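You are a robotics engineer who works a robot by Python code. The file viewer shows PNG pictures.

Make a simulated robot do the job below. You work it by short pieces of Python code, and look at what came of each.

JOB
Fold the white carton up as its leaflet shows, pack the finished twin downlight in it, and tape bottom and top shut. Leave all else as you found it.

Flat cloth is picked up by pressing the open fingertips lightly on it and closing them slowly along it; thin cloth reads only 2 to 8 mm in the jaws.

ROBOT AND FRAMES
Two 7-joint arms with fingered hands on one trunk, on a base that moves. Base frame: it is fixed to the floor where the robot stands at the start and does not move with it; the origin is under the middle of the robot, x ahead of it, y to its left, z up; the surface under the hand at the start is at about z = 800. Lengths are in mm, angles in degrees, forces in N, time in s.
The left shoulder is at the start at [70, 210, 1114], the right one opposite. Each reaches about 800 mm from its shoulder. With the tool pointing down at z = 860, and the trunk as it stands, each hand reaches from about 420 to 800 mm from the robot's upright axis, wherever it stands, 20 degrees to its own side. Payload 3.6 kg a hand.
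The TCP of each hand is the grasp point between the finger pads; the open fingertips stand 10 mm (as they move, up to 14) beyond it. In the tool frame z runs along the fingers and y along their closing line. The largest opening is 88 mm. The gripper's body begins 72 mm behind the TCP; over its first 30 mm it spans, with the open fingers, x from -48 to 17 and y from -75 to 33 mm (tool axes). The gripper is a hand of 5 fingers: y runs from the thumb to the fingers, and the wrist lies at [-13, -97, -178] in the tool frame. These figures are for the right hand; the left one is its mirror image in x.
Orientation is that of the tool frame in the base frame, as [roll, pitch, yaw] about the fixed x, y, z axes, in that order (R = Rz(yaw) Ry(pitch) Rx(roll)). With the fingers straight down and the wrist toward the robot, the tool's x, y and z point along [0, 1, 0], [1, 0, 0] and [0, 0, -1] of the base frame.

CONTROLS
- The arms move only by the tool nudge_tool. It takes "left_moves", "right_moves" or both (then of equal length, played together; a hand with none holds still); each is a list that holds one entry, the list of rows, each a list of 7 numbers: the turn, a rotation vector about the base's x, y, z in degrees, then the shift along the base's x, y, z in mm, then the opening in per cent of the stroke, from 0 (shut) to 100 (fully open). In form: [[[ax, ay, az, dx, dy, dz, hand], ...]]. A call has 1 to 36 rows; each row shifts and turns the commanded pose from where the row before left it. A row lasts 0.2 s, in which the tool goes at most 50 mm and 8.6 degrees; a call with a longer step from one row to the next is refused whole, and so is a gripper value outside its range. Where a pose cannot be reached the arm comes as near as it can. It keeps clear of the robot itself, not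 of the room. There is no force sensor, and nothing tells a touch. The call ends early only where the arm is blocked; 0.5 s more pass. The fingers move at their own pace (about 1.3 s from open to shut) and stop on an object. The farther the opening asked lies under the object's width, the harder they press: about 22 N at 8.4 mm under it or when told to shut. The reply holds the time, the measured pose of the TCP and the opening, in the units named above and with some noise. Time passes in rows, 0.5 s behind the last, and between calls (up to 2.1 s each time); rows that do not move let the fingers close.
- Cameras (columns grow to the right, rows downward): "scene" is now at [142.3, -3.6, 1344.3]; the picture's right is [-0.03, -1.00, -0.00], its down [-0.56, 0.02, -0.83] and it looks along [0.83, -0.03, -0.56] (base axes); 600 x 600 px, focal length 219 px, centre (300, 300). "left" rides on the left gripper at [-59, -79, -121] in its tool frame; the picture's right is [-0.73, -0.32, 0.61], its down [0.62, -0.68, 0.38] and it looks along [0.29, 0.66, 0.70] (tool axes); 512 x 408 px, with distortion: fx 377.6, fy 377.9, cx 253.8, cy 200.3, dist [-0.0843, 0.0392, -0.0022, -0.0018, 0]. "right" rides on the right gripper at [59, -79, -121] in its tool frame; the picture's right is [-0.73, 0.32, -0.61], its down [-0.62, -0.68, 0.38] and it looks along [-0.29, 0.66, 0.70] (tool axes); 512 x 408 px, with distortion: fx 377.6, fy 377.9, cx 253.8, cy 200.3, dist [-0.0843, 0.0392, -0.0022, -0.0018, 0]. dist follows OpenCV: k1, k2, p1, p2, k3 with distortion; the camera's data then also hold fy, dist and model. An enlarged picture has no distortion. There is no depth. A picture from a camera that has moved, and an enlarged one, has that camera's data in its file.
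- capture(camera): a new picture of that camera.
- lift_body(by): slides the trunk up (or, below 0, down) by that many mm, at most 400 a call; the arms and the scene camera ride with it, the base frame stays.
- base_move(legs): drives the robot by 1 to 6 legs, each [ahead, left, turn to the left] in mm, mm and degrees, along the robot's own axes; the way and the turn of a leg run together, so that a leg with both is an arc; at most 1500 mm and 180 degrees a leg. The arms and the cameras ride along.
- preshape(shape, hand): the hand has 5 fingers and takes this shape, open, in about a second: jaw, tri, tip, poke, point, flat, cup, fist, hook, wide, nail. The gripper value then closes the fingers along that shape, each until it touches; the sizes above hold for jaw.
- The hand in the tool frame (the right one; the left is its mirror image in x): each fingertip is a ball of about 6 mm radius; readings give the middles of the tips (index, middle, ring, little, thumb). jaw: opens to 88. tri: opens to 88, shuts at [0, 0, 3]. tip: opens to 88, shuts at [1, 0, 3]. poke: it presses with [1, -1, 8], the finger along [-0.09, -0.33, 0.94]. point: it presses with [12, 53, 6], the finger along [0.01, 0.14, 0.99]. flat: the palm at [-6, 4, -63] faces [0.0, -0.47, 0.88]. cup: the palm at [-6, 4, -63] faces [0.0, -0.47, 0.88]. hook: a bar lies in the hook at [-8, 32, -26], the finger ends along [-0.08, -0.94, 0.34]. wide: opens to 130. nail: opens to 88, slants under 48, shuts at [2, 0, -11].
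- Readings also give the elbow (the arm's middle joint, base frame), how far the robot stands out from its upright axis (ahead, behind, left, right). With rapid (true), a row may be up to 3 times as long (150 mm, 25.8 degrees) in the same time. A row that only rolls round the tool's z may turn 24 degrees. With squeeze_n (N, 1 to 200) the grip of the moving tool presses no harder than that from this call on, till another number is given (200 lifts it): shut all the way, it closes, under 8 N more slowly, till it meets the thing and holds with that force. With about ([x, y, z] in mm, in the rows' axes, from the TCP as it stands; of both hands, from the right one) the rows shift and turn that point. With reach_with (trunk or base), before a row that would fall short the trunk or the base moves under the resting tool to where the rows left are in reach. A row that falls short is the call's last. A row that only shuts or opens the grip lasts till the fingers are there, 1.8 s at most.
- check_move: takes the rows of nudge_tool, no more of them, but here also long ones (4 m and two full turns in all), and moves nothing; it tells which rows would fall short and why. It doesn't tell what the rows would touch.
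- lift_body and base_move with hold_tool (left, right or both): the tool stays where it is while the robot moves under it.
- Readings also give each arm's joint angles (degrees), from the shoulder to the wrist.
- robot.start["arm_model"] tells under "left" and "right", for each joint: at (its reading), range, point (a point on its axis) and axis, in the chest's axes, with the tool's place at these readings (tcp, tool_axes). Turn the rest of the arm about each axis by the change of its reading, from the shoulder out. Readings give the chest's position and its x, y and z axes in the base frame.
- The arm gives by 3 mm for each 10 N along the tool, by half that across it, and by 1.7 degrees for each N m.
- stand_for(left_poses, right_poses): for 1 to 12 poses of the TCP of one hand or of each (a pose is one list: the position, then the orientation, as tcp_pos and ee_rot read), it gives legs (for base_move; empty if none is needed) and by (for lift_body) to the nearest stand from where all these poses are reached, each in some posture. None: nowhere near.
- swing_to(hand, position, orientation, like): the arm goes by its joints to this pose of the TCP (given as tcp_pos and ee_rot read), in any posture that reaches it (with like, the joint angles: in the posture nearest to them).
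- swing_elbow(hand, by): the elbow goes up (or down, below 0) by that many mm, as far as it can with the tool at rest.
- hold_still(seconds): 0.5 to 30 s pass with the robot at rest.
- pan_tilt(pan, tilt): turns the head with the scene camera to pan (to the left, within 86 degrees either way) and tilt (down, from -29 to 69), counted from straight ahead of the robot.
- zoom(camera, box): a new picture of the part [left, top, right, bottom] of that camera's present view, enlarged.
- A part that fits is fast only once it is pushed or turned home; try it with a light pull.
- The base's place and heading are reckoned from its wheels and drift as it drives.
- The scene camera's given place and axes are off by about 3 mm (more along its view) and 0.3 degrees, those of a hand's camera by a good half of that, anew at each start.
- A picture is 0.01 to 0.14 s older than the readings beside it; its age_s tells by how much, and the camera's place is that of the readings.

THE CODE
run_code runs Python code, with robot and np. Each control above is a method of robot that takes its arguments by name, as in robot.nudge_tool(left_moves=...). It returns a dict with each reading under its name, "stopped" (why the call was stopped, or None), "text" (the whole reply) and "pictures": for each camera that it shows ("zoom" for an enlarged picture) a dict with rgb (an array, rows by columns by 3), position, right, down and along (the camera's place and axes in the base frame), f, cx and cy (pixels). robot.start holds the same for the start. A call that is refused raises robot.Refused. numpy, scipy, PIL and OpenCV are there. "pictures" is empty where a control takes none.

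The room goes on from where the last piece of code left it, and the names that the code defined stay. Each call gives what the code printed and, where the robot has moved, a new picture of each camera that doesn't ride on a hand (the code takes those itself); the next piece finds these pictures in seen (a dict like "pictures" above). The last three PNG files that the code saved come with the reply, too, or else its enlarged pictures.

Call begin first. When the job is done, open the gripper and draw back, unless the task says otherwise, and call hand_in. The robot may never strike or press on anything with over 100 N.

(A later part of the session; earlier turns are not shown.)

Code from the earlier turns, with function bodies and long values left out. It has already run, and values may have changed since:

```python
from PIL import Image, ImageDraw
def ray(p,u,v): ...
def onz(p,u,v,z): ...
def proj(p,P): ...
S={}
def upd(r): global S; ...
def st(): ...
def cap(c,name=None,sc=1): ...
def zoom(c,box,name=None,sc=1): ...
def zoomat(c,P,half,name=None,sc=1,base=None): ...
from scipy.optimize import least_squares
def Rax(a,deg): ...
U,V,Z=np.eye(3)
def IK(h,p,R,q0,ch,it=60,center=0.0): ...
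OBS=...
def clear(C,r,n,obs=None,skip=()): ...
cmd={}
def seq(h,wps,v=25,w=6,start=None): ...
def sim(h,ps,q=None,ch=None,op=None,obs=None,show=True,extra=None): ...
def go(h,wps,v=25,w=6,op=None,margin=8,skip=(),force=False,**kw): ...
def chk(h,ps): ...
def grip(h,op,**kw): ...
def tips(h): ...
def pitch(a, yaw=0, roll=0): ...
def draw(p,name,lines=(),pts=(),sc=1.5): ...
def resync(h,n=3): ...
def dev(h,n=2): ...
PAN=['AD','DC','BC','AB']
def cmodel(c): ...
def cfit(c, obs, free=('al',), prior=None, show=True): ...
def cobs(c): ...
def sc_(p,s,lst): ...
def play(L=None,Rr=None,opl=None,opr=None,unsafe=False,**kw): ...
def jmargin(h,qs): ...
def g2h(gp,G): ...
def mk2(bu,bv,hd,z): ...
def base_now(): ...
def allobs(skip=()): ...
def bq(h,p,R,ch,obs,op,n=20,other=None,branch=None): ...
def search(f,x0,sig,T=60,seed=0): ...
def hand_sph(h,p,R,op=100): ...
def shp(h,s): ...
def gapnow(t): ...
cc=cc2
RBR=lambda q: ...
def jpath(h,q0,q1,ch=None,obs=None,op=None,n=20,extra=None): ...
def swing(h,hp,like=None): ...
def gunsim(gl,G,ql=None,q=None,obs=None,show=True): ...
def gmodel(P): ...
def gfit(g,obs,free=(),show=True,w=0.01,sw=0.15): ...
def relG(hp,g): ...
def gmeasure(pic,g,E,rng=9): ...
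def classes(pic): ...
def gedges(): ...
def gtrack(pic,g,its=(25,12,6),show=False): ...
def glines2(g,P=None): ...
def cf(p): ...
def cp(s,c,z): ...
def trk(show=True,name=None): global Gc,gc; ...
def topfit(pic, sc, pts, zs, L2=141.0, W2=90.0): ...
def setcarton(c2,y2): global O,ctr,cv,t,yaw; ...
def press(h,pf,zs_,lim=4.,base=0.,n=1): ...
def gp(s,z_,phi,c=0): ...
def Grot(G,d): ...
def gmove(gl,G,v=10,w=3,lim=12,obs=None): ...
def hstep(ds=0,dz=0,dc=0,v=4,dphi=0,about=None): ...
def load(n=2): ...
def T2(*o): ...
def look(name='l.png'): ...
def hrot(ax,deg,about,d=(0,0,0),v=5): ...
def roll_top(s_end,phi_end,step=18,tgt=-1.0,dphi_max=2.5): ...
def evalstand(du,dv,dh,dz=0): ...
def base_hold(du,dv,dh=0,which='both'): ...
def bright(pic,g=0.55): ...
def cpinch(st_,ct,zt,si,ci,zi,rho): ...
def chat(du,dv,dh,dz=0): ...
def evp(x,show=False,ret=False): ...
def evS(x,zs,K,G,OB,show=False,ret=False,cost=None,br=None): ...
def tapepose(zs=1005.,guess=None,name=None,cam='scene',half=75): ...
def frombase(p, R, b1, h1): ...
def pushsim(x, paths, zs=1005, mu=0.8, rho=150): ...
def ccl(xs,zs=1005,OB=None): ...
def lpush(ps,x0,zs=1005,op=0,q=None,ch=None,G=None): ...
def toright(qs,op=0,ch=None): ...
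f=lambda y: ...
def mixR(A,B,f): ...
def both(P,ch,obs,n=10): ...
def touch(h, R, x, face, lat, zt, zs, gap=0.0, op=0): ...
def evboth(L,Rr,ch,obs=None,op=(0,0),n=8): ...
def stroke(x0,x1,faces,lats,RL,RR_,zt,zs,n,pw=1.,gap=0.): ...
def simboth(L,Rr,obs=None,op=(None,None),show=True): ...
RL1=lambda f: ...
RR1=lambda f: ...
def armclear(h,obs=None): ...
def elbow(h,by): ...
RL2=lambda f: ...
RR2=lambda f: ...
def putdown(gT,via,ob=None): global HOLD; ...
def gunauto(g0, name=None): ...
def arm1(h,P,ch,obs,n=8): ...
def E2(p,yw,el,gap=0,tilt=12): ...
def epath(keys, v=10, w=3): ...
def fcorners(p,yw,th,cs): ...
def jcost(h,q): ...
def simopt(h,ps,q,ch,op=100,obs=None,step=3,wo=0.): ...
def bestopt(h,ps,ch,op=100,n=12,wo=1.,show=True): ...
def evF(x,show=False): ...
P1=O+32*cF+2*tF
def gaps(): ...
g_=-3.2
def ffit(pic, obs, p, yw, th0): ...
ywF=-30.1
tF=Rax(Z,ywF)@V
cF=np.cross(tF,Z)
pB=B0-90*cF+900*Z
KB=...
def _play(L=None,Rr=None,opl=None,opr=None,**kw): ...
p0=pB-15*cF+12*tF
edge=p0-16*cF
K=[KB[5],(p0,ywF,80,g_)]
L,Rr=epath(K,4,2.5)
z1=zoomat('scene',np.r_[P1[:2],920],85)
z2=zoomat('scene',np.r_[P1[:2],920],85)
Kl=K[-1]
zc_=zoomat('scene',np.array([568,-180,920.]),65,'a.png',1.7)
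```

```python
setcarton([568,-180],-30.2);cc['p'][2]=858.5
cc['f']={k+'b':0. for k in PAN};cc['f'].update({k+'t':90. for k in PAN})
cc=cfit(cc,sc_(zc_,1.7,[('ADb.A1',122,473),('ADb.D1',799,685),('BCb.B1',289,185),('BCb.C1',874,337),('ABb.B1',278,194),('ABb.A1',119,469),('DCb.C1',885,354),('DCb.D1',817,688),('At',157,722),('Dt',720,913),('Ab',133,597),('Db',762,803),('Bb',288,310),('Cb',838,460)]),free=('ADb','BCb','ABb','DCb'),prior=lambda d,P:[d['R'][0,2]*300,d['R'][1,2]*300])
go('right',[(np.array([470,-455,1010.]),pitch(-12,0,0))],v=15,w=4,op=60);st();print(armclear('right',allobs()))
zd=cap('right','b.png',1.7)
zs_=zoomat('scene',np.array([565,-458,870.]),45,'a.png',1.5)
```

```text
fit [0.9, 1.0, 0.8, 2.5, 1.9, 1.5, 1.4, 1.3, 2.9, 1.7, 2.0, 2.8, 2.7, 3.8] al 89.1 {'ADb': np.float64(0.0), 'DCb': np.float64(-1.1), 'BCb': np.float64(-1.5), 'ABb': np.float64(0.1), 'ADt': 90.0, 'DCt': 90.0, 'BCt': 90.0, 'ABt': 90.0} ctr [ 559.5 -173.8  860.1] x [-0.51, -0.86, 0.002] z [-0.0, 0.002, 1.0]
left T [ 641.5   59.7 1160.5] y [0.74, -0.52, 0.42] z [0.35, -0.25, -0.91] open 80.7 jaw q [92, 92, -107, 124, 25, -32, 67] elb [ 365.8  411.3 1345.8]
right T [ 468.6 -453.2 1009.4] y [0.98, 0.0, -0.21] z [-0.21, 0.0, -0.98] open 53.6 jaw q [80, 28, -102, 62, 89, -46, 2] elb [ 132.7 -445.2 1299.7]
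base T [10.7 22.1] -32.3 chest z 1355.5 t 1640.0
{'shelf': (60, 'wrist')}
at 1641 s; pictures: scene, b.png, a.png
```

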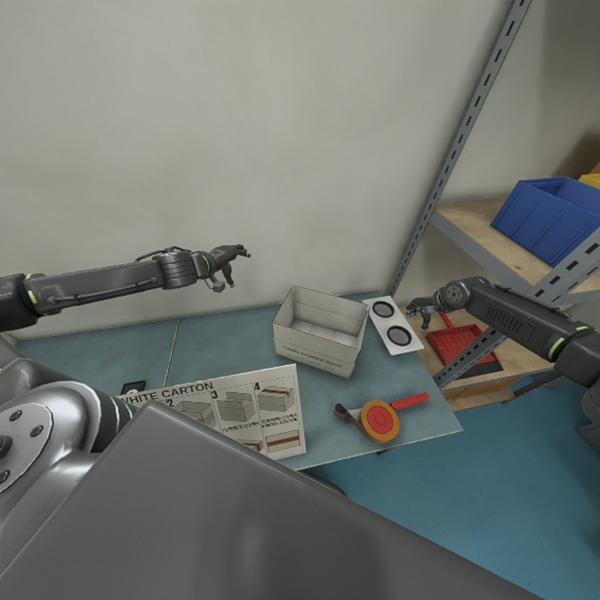

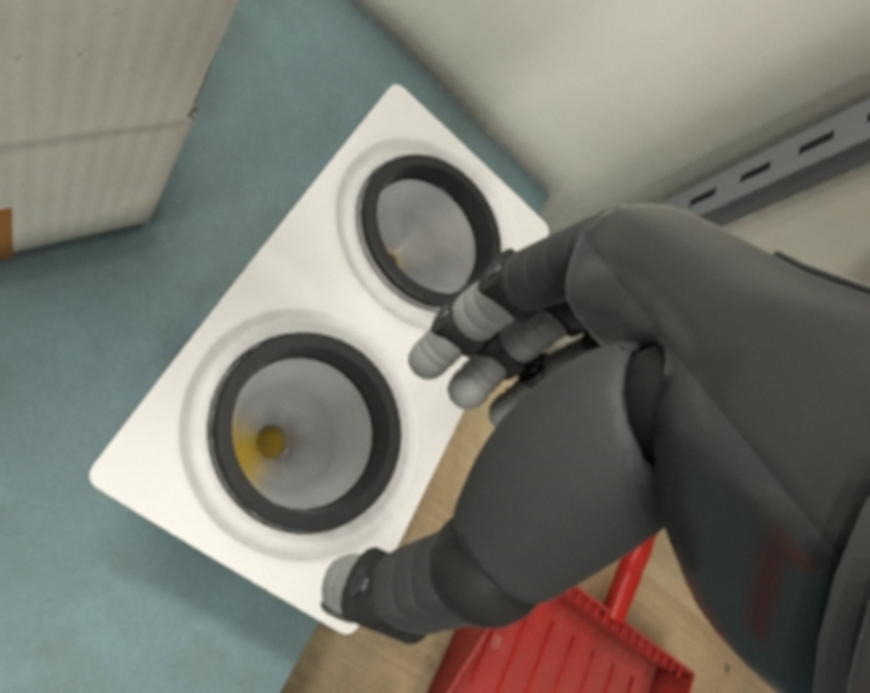

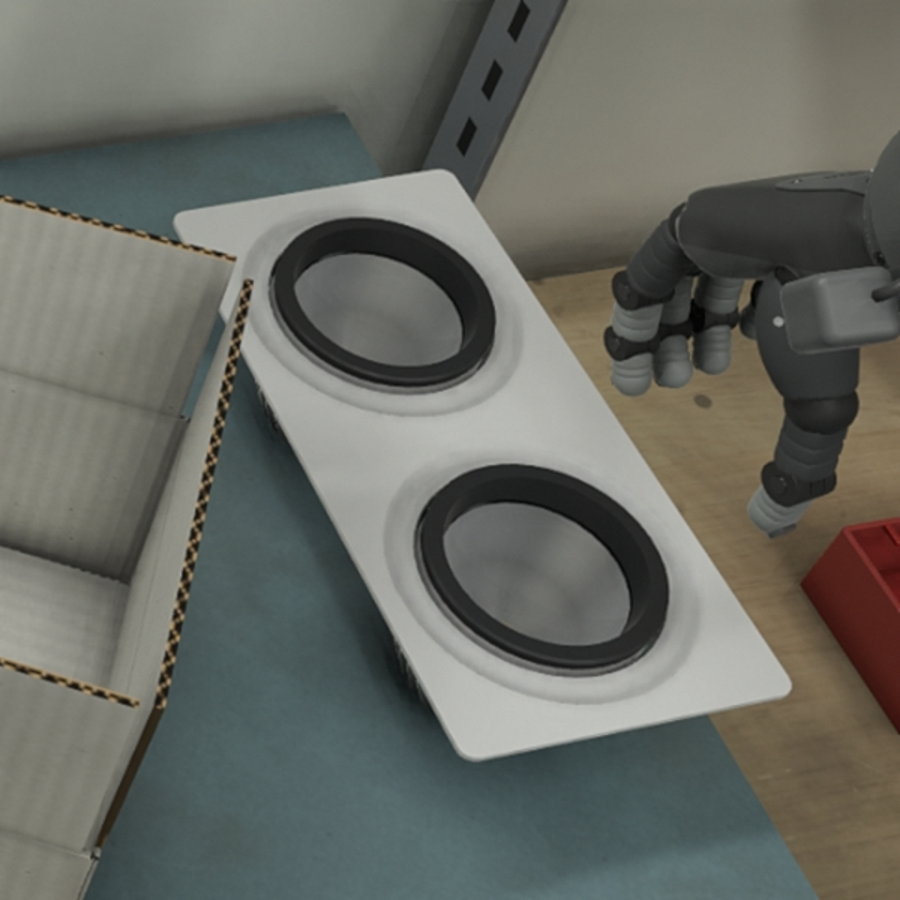

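```python
def dlfit():
    A=[(zs_,1.5,[(172,214),(452,167),(795,688),(466,763)]),(zd,1.7,[(395,80),(551,228),(350,637),(86,478)])]
    sg=[(1,1),(1,-1),(-1,-1),(-1,1)]
    def res(x):
        R=Rax(Z,x[3]);P=np.array([x[:3]+R@[a*x[4]/2,b*x[5]/2,0] for a,b in sg]);return np.concatenate([(proj(p,P)-np.array(uv)/s).ravel() for p,s,uv in A])
    r=least_squares(res,[565,-458,879,0,257,125.]);print(r.x.round(1),np.abs(r.fun).max().round(1));return r.x
dx=dlfit()
def cirfit(obs,z0):
    rays=[ray(p,u/s,v/s) for p,s,L_ in obs for u,v in L_]
    def res(x): return [np.linalg.norm((o+e*(x[2]-o[2])/e[2])[:2]-x[:2])-x[3] for o,e in rays]
    c0=np.mean([(o+e*(z0-o[2])/e[2]) for o,e in rays],0);r=least_squares(res,np.r_[c0,40]);print(r.x.round(1),np.abs(r.fun).max().round(1));return r.x
n_out=cirfit([(zs_,1.5,[(421,532),(450,480),(510,464),(600,487),(668,585),(645,650),(585,667),(480,632)]),(zd,1.7,[(213,430),(235,365),(300,334),(370,360),(400,430),(375,500),(305,532),(235,495)])],890)
n_in=cirfit([(zs_,1.5,[(441,535),(462,490),(510,475),(595,500),(650,585),(630,633),(580,646),(490,617)]),(zd,1.7,[(232,430),(250,372),(303,345),(362,372),(388,432),(362,487),(305,510),(250,480)])],890)
f_out=cirfit([(zs_,1.5,[(274,280),(295,236),(355,217),(440,240),(495,315),(470,368),(410,385),(315,352)]),(zd,1.7,[(362,210),(378,168),(418,155),(470,185),(499,240),(435,305),(385,272)])],890)
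for z_ in(884,880,876): print(z_,[np.linalg.norm(onz(p,u/s,v/s,z_)[:2]-n_in[:2]).round(1) for p,s,L_ in[(zs_,1.5,[(470,510),(515,501),(600,545),(632,600)]),(zd,1.7,[(300,357),(350,380),(373,432),(350,487)])] for u,v in L_])
```

```text
[ 570.  -460.3  873.3    1.6  258.8  127.7] 2.4
[ 506.2 -462.9  877.2   43.9] 1.3
[ 506.6 -462.   879.1   36.6] 1.5
[ 635.2 -458.7  876.8   43.7] 2.0
884 [np.float64(30.0), np.float64(22.9), np.float64(19.6), np.float64(31.3), np.float64(30.3), np.float64(25.5), np.float64(26.5), np.float64(30.7)]
880 [np.float64(30.2), np.float64(25.1), np.float64(22.3), np.float64(31.5), np.float64(30.9), np.float64(27.4), np.float64(28.5), np.float64(31.5)]
876 [np.float64(30.8), np.float64(27.6), np.float64(25.2), np.float64(32.2), np.float64(31.5), np.float64(29.2), np.float64(30.4), np.float64(32.4)]
at 1641 s; pictures: none, as the robot has not moved
```

```python
Pm=cmodel(cc);ctr=Pm['ctr'][:2].copy();yaw=float(np.degrees(np.arctan2(-cc['R'][1,0],-cc['R'][0,0]))-90);setcarton(ctr,yaw);print(ctr,yaw)
DL=(np.array([570.6,-460.7,874.]),Rax(Z,1.7))
def dgrip(pt,rl,yw=7,o=38):
    R=pitch(pt,yw,rl);mid=R@np.array([-4.5,0,2.]);return np.array([0,0,-3.])-mid,R
DT=(np.r_[ctr,881.],Rax(Z,yaw+90));co=cobs(cc)
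for pt in(0,-6,-10):
    for rl in(0,8,-8,14,-14):
        G=dgrip(pt,rl);hp=g2h(DT,G);C,r,n=hand_sph('right',*hp,80);print(pt,rl,{k:v for k,v in clear(C,r,n,co).items() if v[0]<40},(C[:5,2]-881).round(1).tolist())
```

```text
[ 559.5 -173.8] -30.658615168950007
0 0 {'ADb': (4, 'cam'), 'DCb': (17, 'wrist'), 'BCb': (31, 'wrist')} [-3.0, -4.0, -1.0, 12.0, -2.0]
0 8 {'ADb': (24, 'cam'), 'DCb': (17, 'wrist'), 'BCb': (10, 'wrist')} [-1.7, -4.6, -3.6, 7.5, -1.4]
0 -8 {'ADb': (-14, 'cam'), 'DCb': (14, 'wrist')} [-4.3, -3.4, 1.6, 16.2, -2.6]
0 14 {'ADb': (39, 'cam'), 'DCb': (15, 'wrist'), 'BC': (36, 'k2'), 'BCb': (-4, 'wrist')} [-0.7, -5.1, -5.5, 3.9, -0.9]
0 -14 {'ADb': (-26, 'cam'), 'DCb': (10, 'wrist')} [-5.3, -2.9, 3.4, 19.2, -3.1]
-6 0 {'ADb': (4, 'cam'), 'DCb': (36, 'wrist'), 'BCb': (38, 'wrist')} [-7.3, -8.3, -5.3, 7.6, 2.3]
-6 8 {'ADb': (25, 'cam'), 'DCb': (36, 'wrist'), 'BCb': (19, 'wrist')} [-6.0, -8.9, -7.9, 3.1, 2.9]
-6 -8 {'ADb': (-16, 'cam'), 'DCb': (33, 'cam')} [-8.6, -7.7, -2.8, 11.8, 1.7]
-6 14 {'DCb': (35, 'wrist'), 'BC': (36, 'k2'), 'BCb': (5, 'wrist')} [-5.0, -9.4, -9.8, -0.4, 3.4]
-6 -14 {'ADb': (-25, 'cam'), 'DCb': (30, 'wrist')} [-9.6, -7.2, -0.9, 14.7, 1.2]
-10 0 {'ADb': (6, 'cam')} [-10.2, -11.2, -8.2, 4.6, 5.2]
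-10 8 {'ADb': (26, 'cam'), 'BCb': (23, 'flange')} [-8.9, -11.8, -10.8, 0.1, 5.8]
-10 -8 {'ADb': (-15, 'cam')} [-11.5, -10.5, -5.7, 8.8, 4.5]
-10 14 {'BC': (35, 'k2'), 'BCb': (11, 'wrist')} [-7.9, -12.2, -12.7, -3.4, 6.2]
-10 -14 {'ADb': (-24, 'cam'), 'DCb': (38, 'cam')} [-12.4, -10.1, -3.9, 11.7, 4.1]
at 1641 s; pictures: none, as the robot has not moved
```

```python
Gd=dgrip(0,7);OBd={k:v for k,v in OBS.items() if k!='dl'}
def dpath(DL,DT):
    up_=lambda g,dz:(g[0]+dz*Z,g[1])
    return [up_(DL,60),DL,up_(DL,235),up_(DT,228),DT]
def evD(x,show=False):
    ch=mk2(*x);out=[(1402-x[3]+40,'trunk'),(60-x[0]+45,'base')]
    for i,g in enumerate(dpath(DL,DT)[1:]):
        b=bq('right',*g2h(g,Gd),ch,OBd,80,n=12);out.append((b[0],f'{i}'+b[1]))
        if show: print(i,b[2] is not None and b[2].round().astype(int).tolist())
    v=np.array([o[0] for o in out]);m=v.min()
    if show: print([(round(a),b) for a,b in sorted(out)[:6]])
    return m-6*np.log(np.exp(-(v-m)/6).sum()),min(out)
xD,fx,n=search(evD,[30,-90,-15,1370],[25,25,6,20],T=12);print(xD.round(1),fx,n);evD(xD,True)
```

```text
[ -44.7  -65.     5.8 1343.9] (np.float64(48.26870635147586), (50.0, '1j3')) 110
0 [61, 10, 109, 43, -35, -57, -84]
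1 [108, 5, 127, 78, 104, 61, 88]
2 [85, 43, -94, 75, -64, 54, 144]
3 [61, 25, -92, 40, -53, 45, 111]
[(50, '1j3'), (58, '0shelf'), (68, '2j6'), (70, '3j4'), (98, 'trunk'), (150, 'base')]
at 1641 s; pictures: none, as the robot has not moved
```

```python
dp=dpath(DL,DT);ps=seq('right',[g2h(g,Gd) for g in dp],25,6,start=g2h(dp[0],Gd))
for b in((20,-40,-10,1340),(40,-20,-15,1340),(0,-40,0,1340),(40,0,-5,1340),(50,20,-15,1330),(60,0,-20,1330)):
    ch=mk2(*b);q,e,a=IK('right',*ps[0],np.array(S['right_joint angles'],float),ch)
    qs,bad,best=simopt('right',ps,q,ch,80,OBd,wo=1);q2,b2,be2=sim('right',ps,q=q,ch=ch,op=80,obs=OBd,show=False)
    print(b,len(bad),jmargin('right',qs),best['shelf'],'| plain',len(b2),jmargin('right',q2),be2['shelf'],np.round(qs[3]).astype(int).tolist(),np.round(qs[-1]).astype(int).tolist())
```

```text
(20, -40, -10, 1340) 0 (10, 6) (12, 'fa2', 9) | plain 0 (24, 6) (-6, 'fa2', 13) [50, 38, -71, 45, 98, -31, -29] [60, 15, -90, 45, 115, -47, -64]
(40, -20, -15, 1340) 0 (13, 6) (19, 'fa2', 13) | plain 0 (22, 6) (3, 'fa2', 13) [51, 32, -68, 39, 99, -35, -36] [60, 12, -92, 45, 115, -48, -66]
(0, -40, 0, 1340) 0 (17, 6) (1, 'fa2', 10) | plain 0 (26, 6) (-6, 'fa2', 13) [49, 51, -79, 50, 112, -25, -30] [58, 29, -88, 54, 115, -43, -61]
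(40, 0, -5, 1340) 0 (17, 6) (18, 'fa2', 13) | plain 0 (25, 6) (7, 'fa2', 13) [45, 50, -69, 49, 109, -30, -37] [58, 32, -89, 61, 113, -43, -61]
(50, 20, -15, 1330) 0 (21, 4) (20, 'wrist', 0) | plain 0 (20, 6) (20, 'wrist', 0) [52, 33, -65, 33, 104, -39, -46] [62, 19, -94, 51, 119, -48, -68]
(60, 0, -20, 1330) 0 (17, 6) (20, 'wrist', 0) | plain 0 (20, 6) (13, 'fa2', 13) [54, 28, -67, 36, 99, -38, -40] [62, 11, -94, 48, 116, -49, -66]
at 1641 s; pictures: none, as the robot has not moved
```

```python
b0,h0=base_now();base_hold(50-b0[0],15-b0[1],0);base_hold(0,0,-15-h0);upd(robot.lift_body(by=-25,hold_tool='both'));resync('left');resync('right');st()
upd(robot.pan_tilt(pan=-12,tilt=45))
hp=g2h(DL,Gd)
ps=seq('right',[(hp[0]+45*Z,hp[1])],12,3);sim('right',ps,op=90,obs=allobs());print(chk('right',ps)[:100])
play(None,ps,None,90);st();print(armclear('right'))
zs_=zoomat('scene',np.array([570,-460,880.]),45);ring=lambda c,r,z_: np.array([[c[0]+r*np.cos(a),c[1]+r*np.sin(a),z_] for a in np.linspace(0,6.29,40)])
LL=[ring(c,r,878) for c in((506.3,-462.5),(635.2,-458.7)) for r in(37,44)]
draw(zs_,'a.png',LL,pts=tips('right'),sc=1.5);zd=cap('right');draw(zd,'b.png',LL,pts=tips('right'),sc=1.7)
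```

```text
None
left moved [-1.5  2.1  0.3]
right moved [-0.   0.3  0. ]
left T [ 640.1   61.8 1160.8] y [0.74, -0.52, 0.42] z [0.35, -0.24, -0.91] open 80.7 jaw q [93, 98, -109, 133, 22, -35, 68] elb [ 379.1  417.9 1344.3]
right T [ 468.5 -452.9 1009.4] y [0.98, 0.01, -0.21] z [-0.21, -0.0, -0.98] open 53.6 jaw q [82, 36, -104, 76, 83, -45, 11] elb [ 135.8 -474.6 1308.7]
base T [52.9 10.8] -32.7 chest z 1353.2 t 1645.0
None
left moved [0.  0.1 0.4]
right moved [ 0.4 -0.3 -0.5]
left T [ 640.1   61.9 1161.2] y [0.75, -0.52, 0.42] z [0.34, -0.24, -0.91] open 80.7 jaw q [92, 67, -106, 121, 23, -36, 73] elb [ 389.1  420.6 1351.7]
right T [ 468.9 -453.2 1008.9] y [0.98, 0.01, -0.2] z [-0.2, -0.0, -0.98] open 53.6 jaw q [80, 65, -105, 93, 75, -42, 20] elb [ 144.9 -501.4 1324.4]
base T [56.6 14.7] -15.0 chest z 1356.4 t 1648.2
left T [ 640.    60.9 1162.2] y [0.75, -0.52, 0.42] z [0.34, -0.24, -0.91] open 80.7 jaw q [97, 67, -108, 122, 29, -37, 69] elb [ 386.5  426.2 1341.9]
right T [ 469.8 -453.2 1008.9] y [0.98, 0.01, -0.2] z [-0.2, -0.0, -0.98] open 53.6 jaw q [84, 67, -105, 96, 76, -46, 19] elb [ 135.3 -506.6 1305.3]
base T [56.6 14.7] -15.0 chest z 1330.2 t 1652.9
right 12 rows; unreachable [] 0 | clear {'shelf': (20, 'wrist', 11), 'dl': (15, 'm', 11)} | q [63, 45, -90, 54, 113, -31, -31]
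every row is in reach
right fingertips at the last pose, as now bent (base frame): [[669.0, -336.0, 
left T [ 639.3   61.5 1161. ] y [0.75, -0.52, 0.42] z [0.34, -0.24, -0.91] open 80.7 jaw q [97, 67, -108, 123, 29, -37, 70] elb [ 384.5  421.6 1337.3]
right T [ 571.5 -457.6  919.1] y [0.99, 0.15, 0.0] z [-0.02, 0.12, -0.99] open 79.6 jaw q [63, 46, -88, 55, 110, -32, -29] elb [ 217.3 -453.8 1223.3]
base T [56.6 14.7] -15.0 chest z 1330.2 t 1657.7
{'shelf': (20, 'wrist'), 'dl': (19, 'm')}
at 1659 s; pictures: scene, a.png, b.png
```

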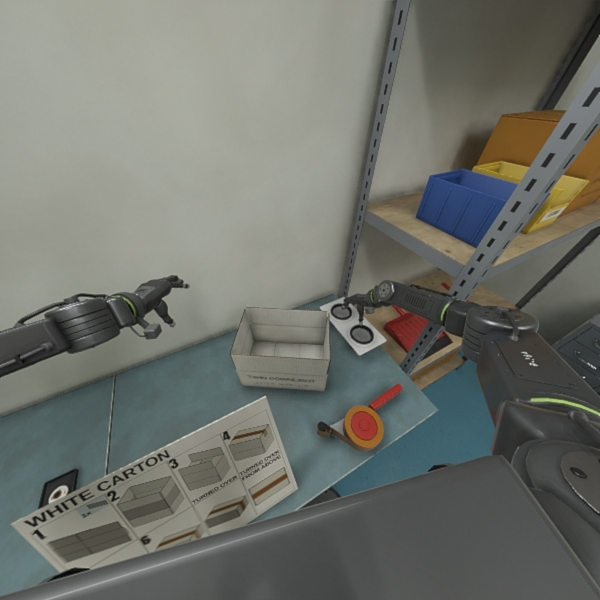

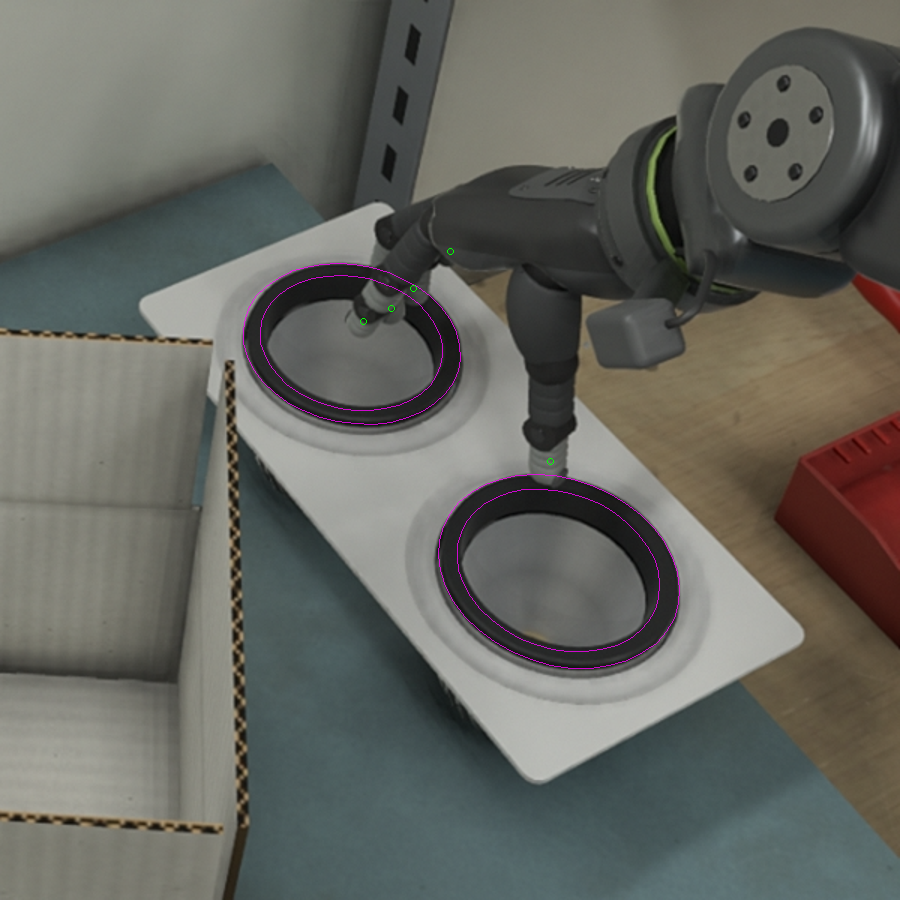

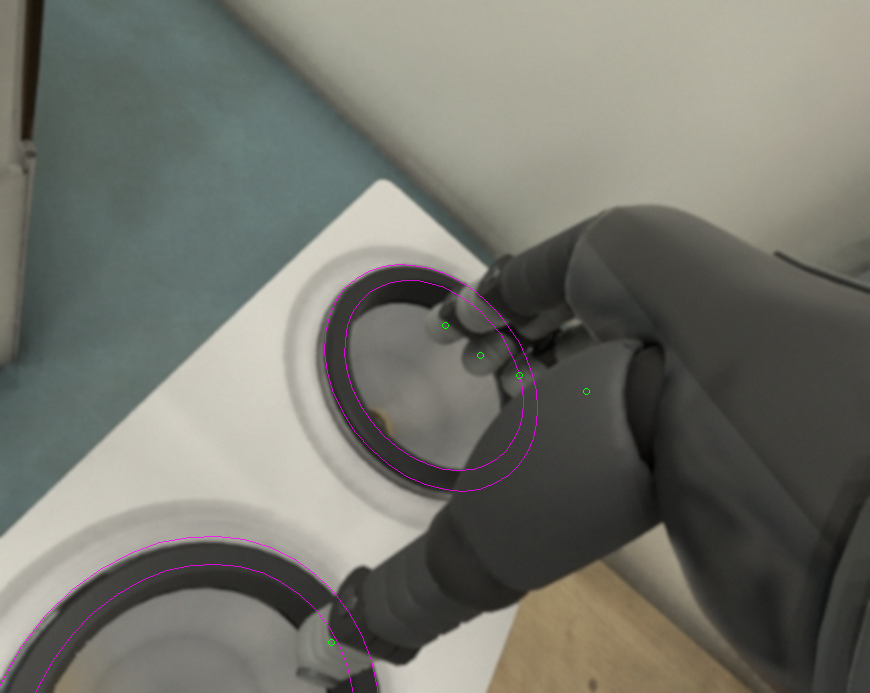

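```python
play(None,seq('right',[(hp[0]+22*Z,hp[1])],6));d_=dev('right',3);print(hp[0],d_)
press('right',lambda z_:(np.r_[hp[0][:2],z_],hp[1]),np.arange(891,866,-2.5),lim=2.0,base=d_[0][2],n=2)
print(tips('right').round(1))
zoomat('scene',np.array([570,-460,880.]),32,'a.png',1.4)
```

```text
[ 570.  -456.5  873.5] (array([ 0.6, -1.2,  1.2]), array([-0.1, -0. ,  0.1]))
891.0 [-0.5 -1.1  0.7] [888.1, 887.6, 888.8, 902.1, 889.7] 
888.5 [ 0.3 -0.6 -0.3] [884.6, 884.1, 885.3, 898.6, 886.2] 
886.0 [ 0.8  1.2 -0.8] [881.6, 881.1, 882.3, 895.6, 883.2] 
883.5 [ 1.3  0.4 -0.2] [879.7, 879.2, 880.4, 893.7, 881.3] 
881.0 [0.4 1.6 0.5] [877.9, 877.4, 878.6, 891.9, 879.5] 
878.5 [0.  1.6 0.3] [875.2, 874.7, 875.9, 889.2, 876.8] 
876.0 [-0.2  1.2  0.3] [872.7, 872.2, 873.4, 886.7, 874.3] 
873.5 [1.  0.7 0.5] [870.4, 869.9, 871.1, 884.4, 872.0] 
871.0 [0.2 2.5 0.5] [868.0, 867.5, 868.7, 882.0, 869.6] 
868.5 [0.5 1.5 0.2] [865.1, 864.6, 865.8, 878.4, 866.7] 
[[ 614.8 -442.8  865.1]
 [ 615.9 -456.7  864.6]
 [ 619.9 -469.7  865.8]
 [ 619.5 -485.4  878.4]
 [ 525.2 -462.4  866.7]]
at 1684 s; pictures: scene, a.png
```

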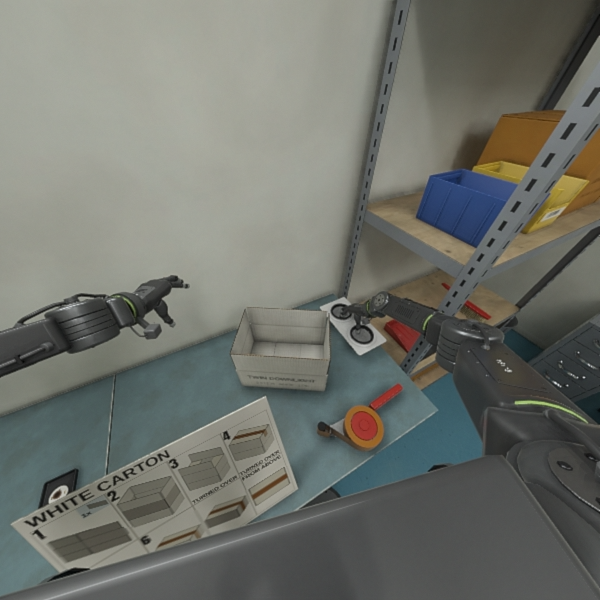

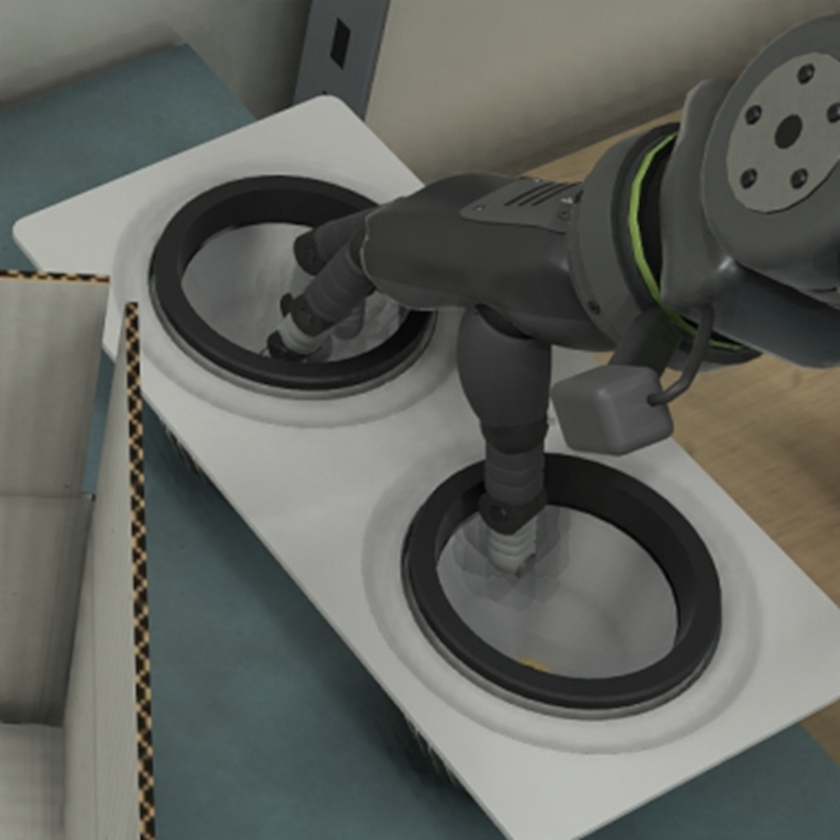

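```python
play(None,seq('right',[(np.r_[hp[0][:2],872.],hp[1])],3));d0=dev('right',3);print(d0)
grip('right',65);grip('right',0);grip('right',0);print(S['right_opening'],np.round(S['right_fingertips']).tolist(),dev('right',2))
z1=zoomat('scene',np.array([570,-460,880.]),42)
play(None,seq('right',[(cmd['right'][0]+14*Z,None)],2.5));print(S['right_opening'],np.round(S['right_fingertips']).tolist(),dev('right',4))
z2=zoomat('scene',np.array([570,-460,880.]),42)
Image.fromarray(np.hstack([z1['rgb'],z2['rgb']])).save('a.png');cap('right','b.png',1.4)
```

```text
(array([ 0.6,  1.5, -0.3]), array([-0.1, -0. ,  0.1]))
 off right [1.6 0.3 1.9] [-0.2 -0.   0.1]
 off right [1.6 0.3 2. ] [-0.3 -0.1  0.2]
 off right [1.6 0.2 2. ] [-0.3 -0.1  0.2]
56.3 [[5.0, 37.0, 4.0], [-9.0, 34.0, 3.0], [-23.0, 34.0, -0.0], [-36.0, 43.0, -13.0], [0.0, -35.0, 4.0]] (array([1.6, 0.2, 2. ]), array([-0.3, -0.1,  0.2]))
54.6 [[5.0, 37.0, 4.0], [-9.0, 32.0, 3.0], [-23.0, 34.0, -0.0], [-35.0, 41.0, -12.0], [-0.0, -36.0, 4.0]] (array([ 0.2,  0.2, -1.7]), array([ 0.,  0., -0.]))
at 1697 s; pictures: scene, a.png, b.png
```

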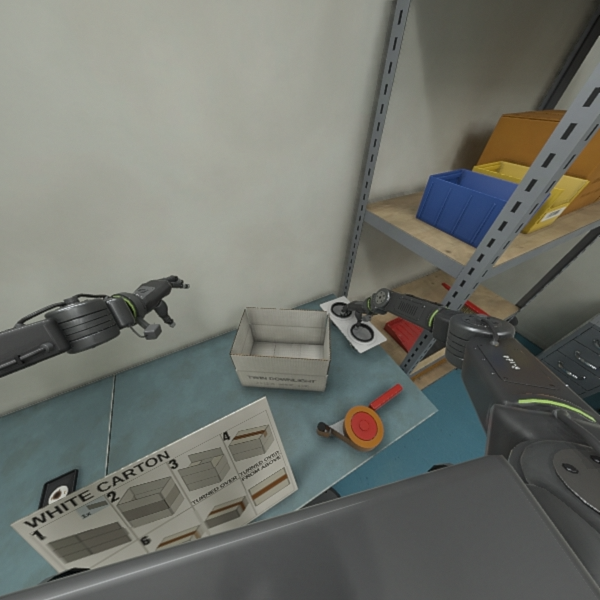

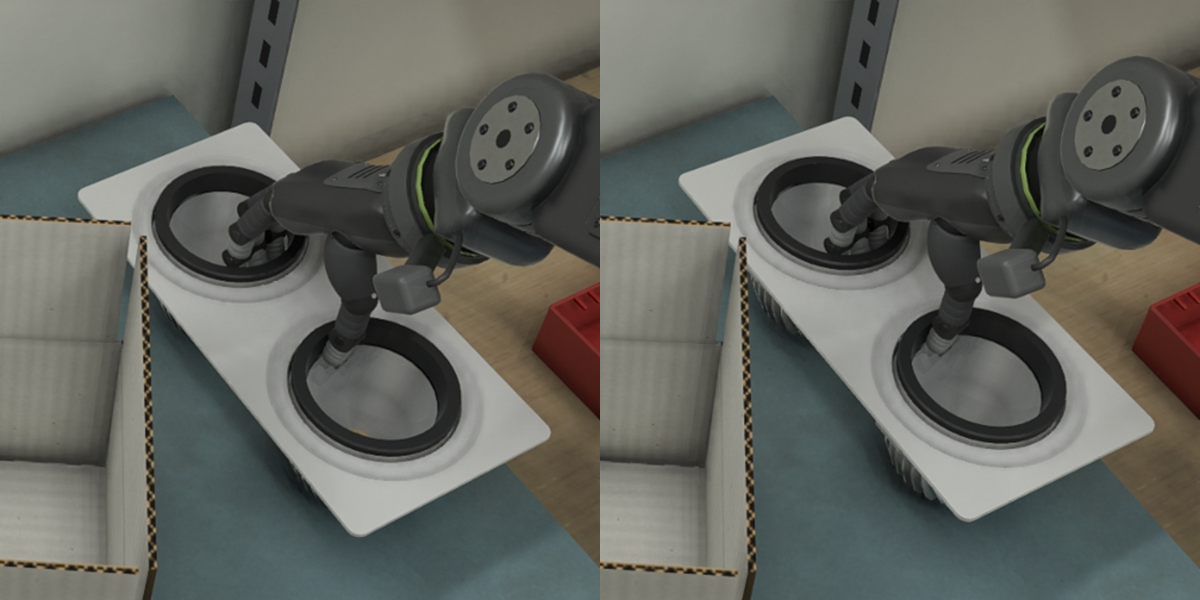

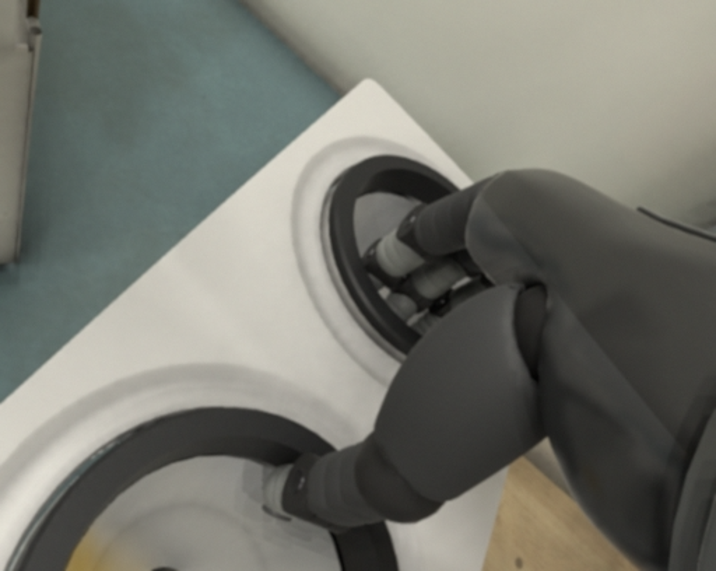

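```python
import time, inspect
upd(robot.hold_still(seconds=0.5)) if False else None
print(st() if callable(st) else st)
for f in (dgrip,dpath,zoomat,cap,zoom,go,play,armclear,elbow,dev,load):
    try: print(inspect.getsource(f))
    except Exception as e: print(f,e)
print(Gd,DL,DT)
```

```text
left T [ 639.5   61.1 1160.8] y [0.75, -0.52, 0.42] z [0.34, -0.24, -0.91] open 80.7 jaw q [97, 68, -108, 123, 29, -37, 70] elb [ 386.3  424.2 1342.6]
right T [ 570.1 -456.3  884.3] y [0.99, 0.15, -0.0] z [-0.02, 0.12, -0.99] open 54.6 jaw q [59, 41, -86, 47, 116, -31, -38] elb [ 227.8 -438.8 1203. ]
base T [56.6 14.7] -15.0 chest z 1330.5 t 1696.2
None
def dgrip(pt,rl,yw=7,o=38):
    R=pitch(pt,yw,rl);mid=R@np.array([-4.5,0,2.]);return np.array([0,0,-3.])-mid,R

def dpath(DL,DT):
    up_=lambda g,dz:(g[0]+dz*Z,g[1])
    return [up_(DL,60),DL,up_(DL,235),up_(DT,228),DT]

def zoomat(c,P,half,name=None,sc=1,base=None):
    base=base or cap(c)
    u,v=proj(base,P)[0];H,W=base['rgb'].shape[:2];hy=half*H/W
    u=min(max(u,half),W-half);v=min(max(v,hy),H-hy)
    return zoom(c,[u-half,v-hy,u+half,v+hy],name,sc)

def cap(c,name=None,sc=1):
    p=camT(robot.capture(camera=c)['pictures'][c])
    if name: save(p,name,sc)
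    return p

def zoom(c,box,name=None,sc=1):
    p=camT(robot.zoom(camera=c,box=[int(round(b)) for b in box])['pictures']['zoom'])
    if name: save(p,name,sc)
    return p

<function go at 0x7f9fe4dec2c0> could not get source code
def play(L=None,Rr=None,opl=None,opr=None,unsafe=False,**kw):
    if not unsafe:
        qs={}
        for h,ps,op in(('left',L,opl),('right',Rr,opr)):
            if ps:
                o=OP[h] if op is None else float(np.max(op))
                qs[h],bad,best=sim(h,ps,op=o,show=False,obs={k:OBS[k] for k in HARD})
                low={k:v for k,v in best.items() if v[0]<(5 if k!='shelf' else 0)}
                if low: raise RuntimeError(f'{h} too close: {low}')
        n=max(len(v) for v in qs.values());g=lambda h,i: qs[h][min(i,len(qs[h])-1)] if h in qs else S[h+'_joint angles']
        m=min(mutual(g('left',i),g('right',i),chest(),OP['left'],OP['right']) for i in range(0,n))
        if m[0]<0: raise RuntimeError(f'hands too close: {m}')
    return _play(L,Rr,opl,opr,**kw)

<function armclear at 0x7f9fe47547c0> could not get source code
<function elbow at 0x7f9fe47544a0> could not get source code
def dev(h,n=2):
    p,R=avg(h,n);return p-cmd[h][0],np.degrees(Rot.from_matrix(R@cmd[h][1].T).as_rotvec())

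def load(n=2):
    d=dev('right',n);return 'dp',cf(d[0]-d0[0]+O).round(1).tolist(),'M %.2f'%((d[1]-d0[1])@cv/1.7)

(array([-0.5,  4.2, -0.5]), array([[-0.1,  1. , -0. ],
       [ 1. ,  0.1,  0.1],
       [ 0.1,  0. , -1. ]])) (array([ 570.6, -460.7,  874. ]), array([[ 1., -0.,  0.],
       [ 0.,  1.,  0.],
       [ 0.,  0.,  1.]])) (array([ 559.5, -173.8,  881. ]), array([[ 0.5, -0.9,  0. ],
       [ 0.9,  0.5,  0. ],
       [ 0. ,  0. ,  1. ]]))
at 1697 s; pictures: none, as the robot has not moved
```

```python
b=cap('scene','s0.png',1.5)
z1=zoomat('scene',np.array([570,-460,860.]),55,'z1.png',1.5,base=b)
r1=cap('right','r1.png',2)
print(z1['rgb'].shape, list(z1.keys()))
import os
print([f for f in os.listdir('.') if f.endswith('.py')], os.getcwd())
```

```text
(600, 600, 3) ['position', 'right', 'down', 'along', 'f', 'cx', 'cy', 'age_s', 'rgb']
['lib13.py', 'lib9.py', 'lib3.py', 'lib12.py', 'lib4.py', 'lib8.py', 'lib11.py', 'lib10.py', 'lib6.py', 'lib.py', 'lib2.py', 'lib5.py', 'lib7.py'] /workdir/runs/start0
at 1701 s; pictures: s0.png, z1.png, r1.png
```

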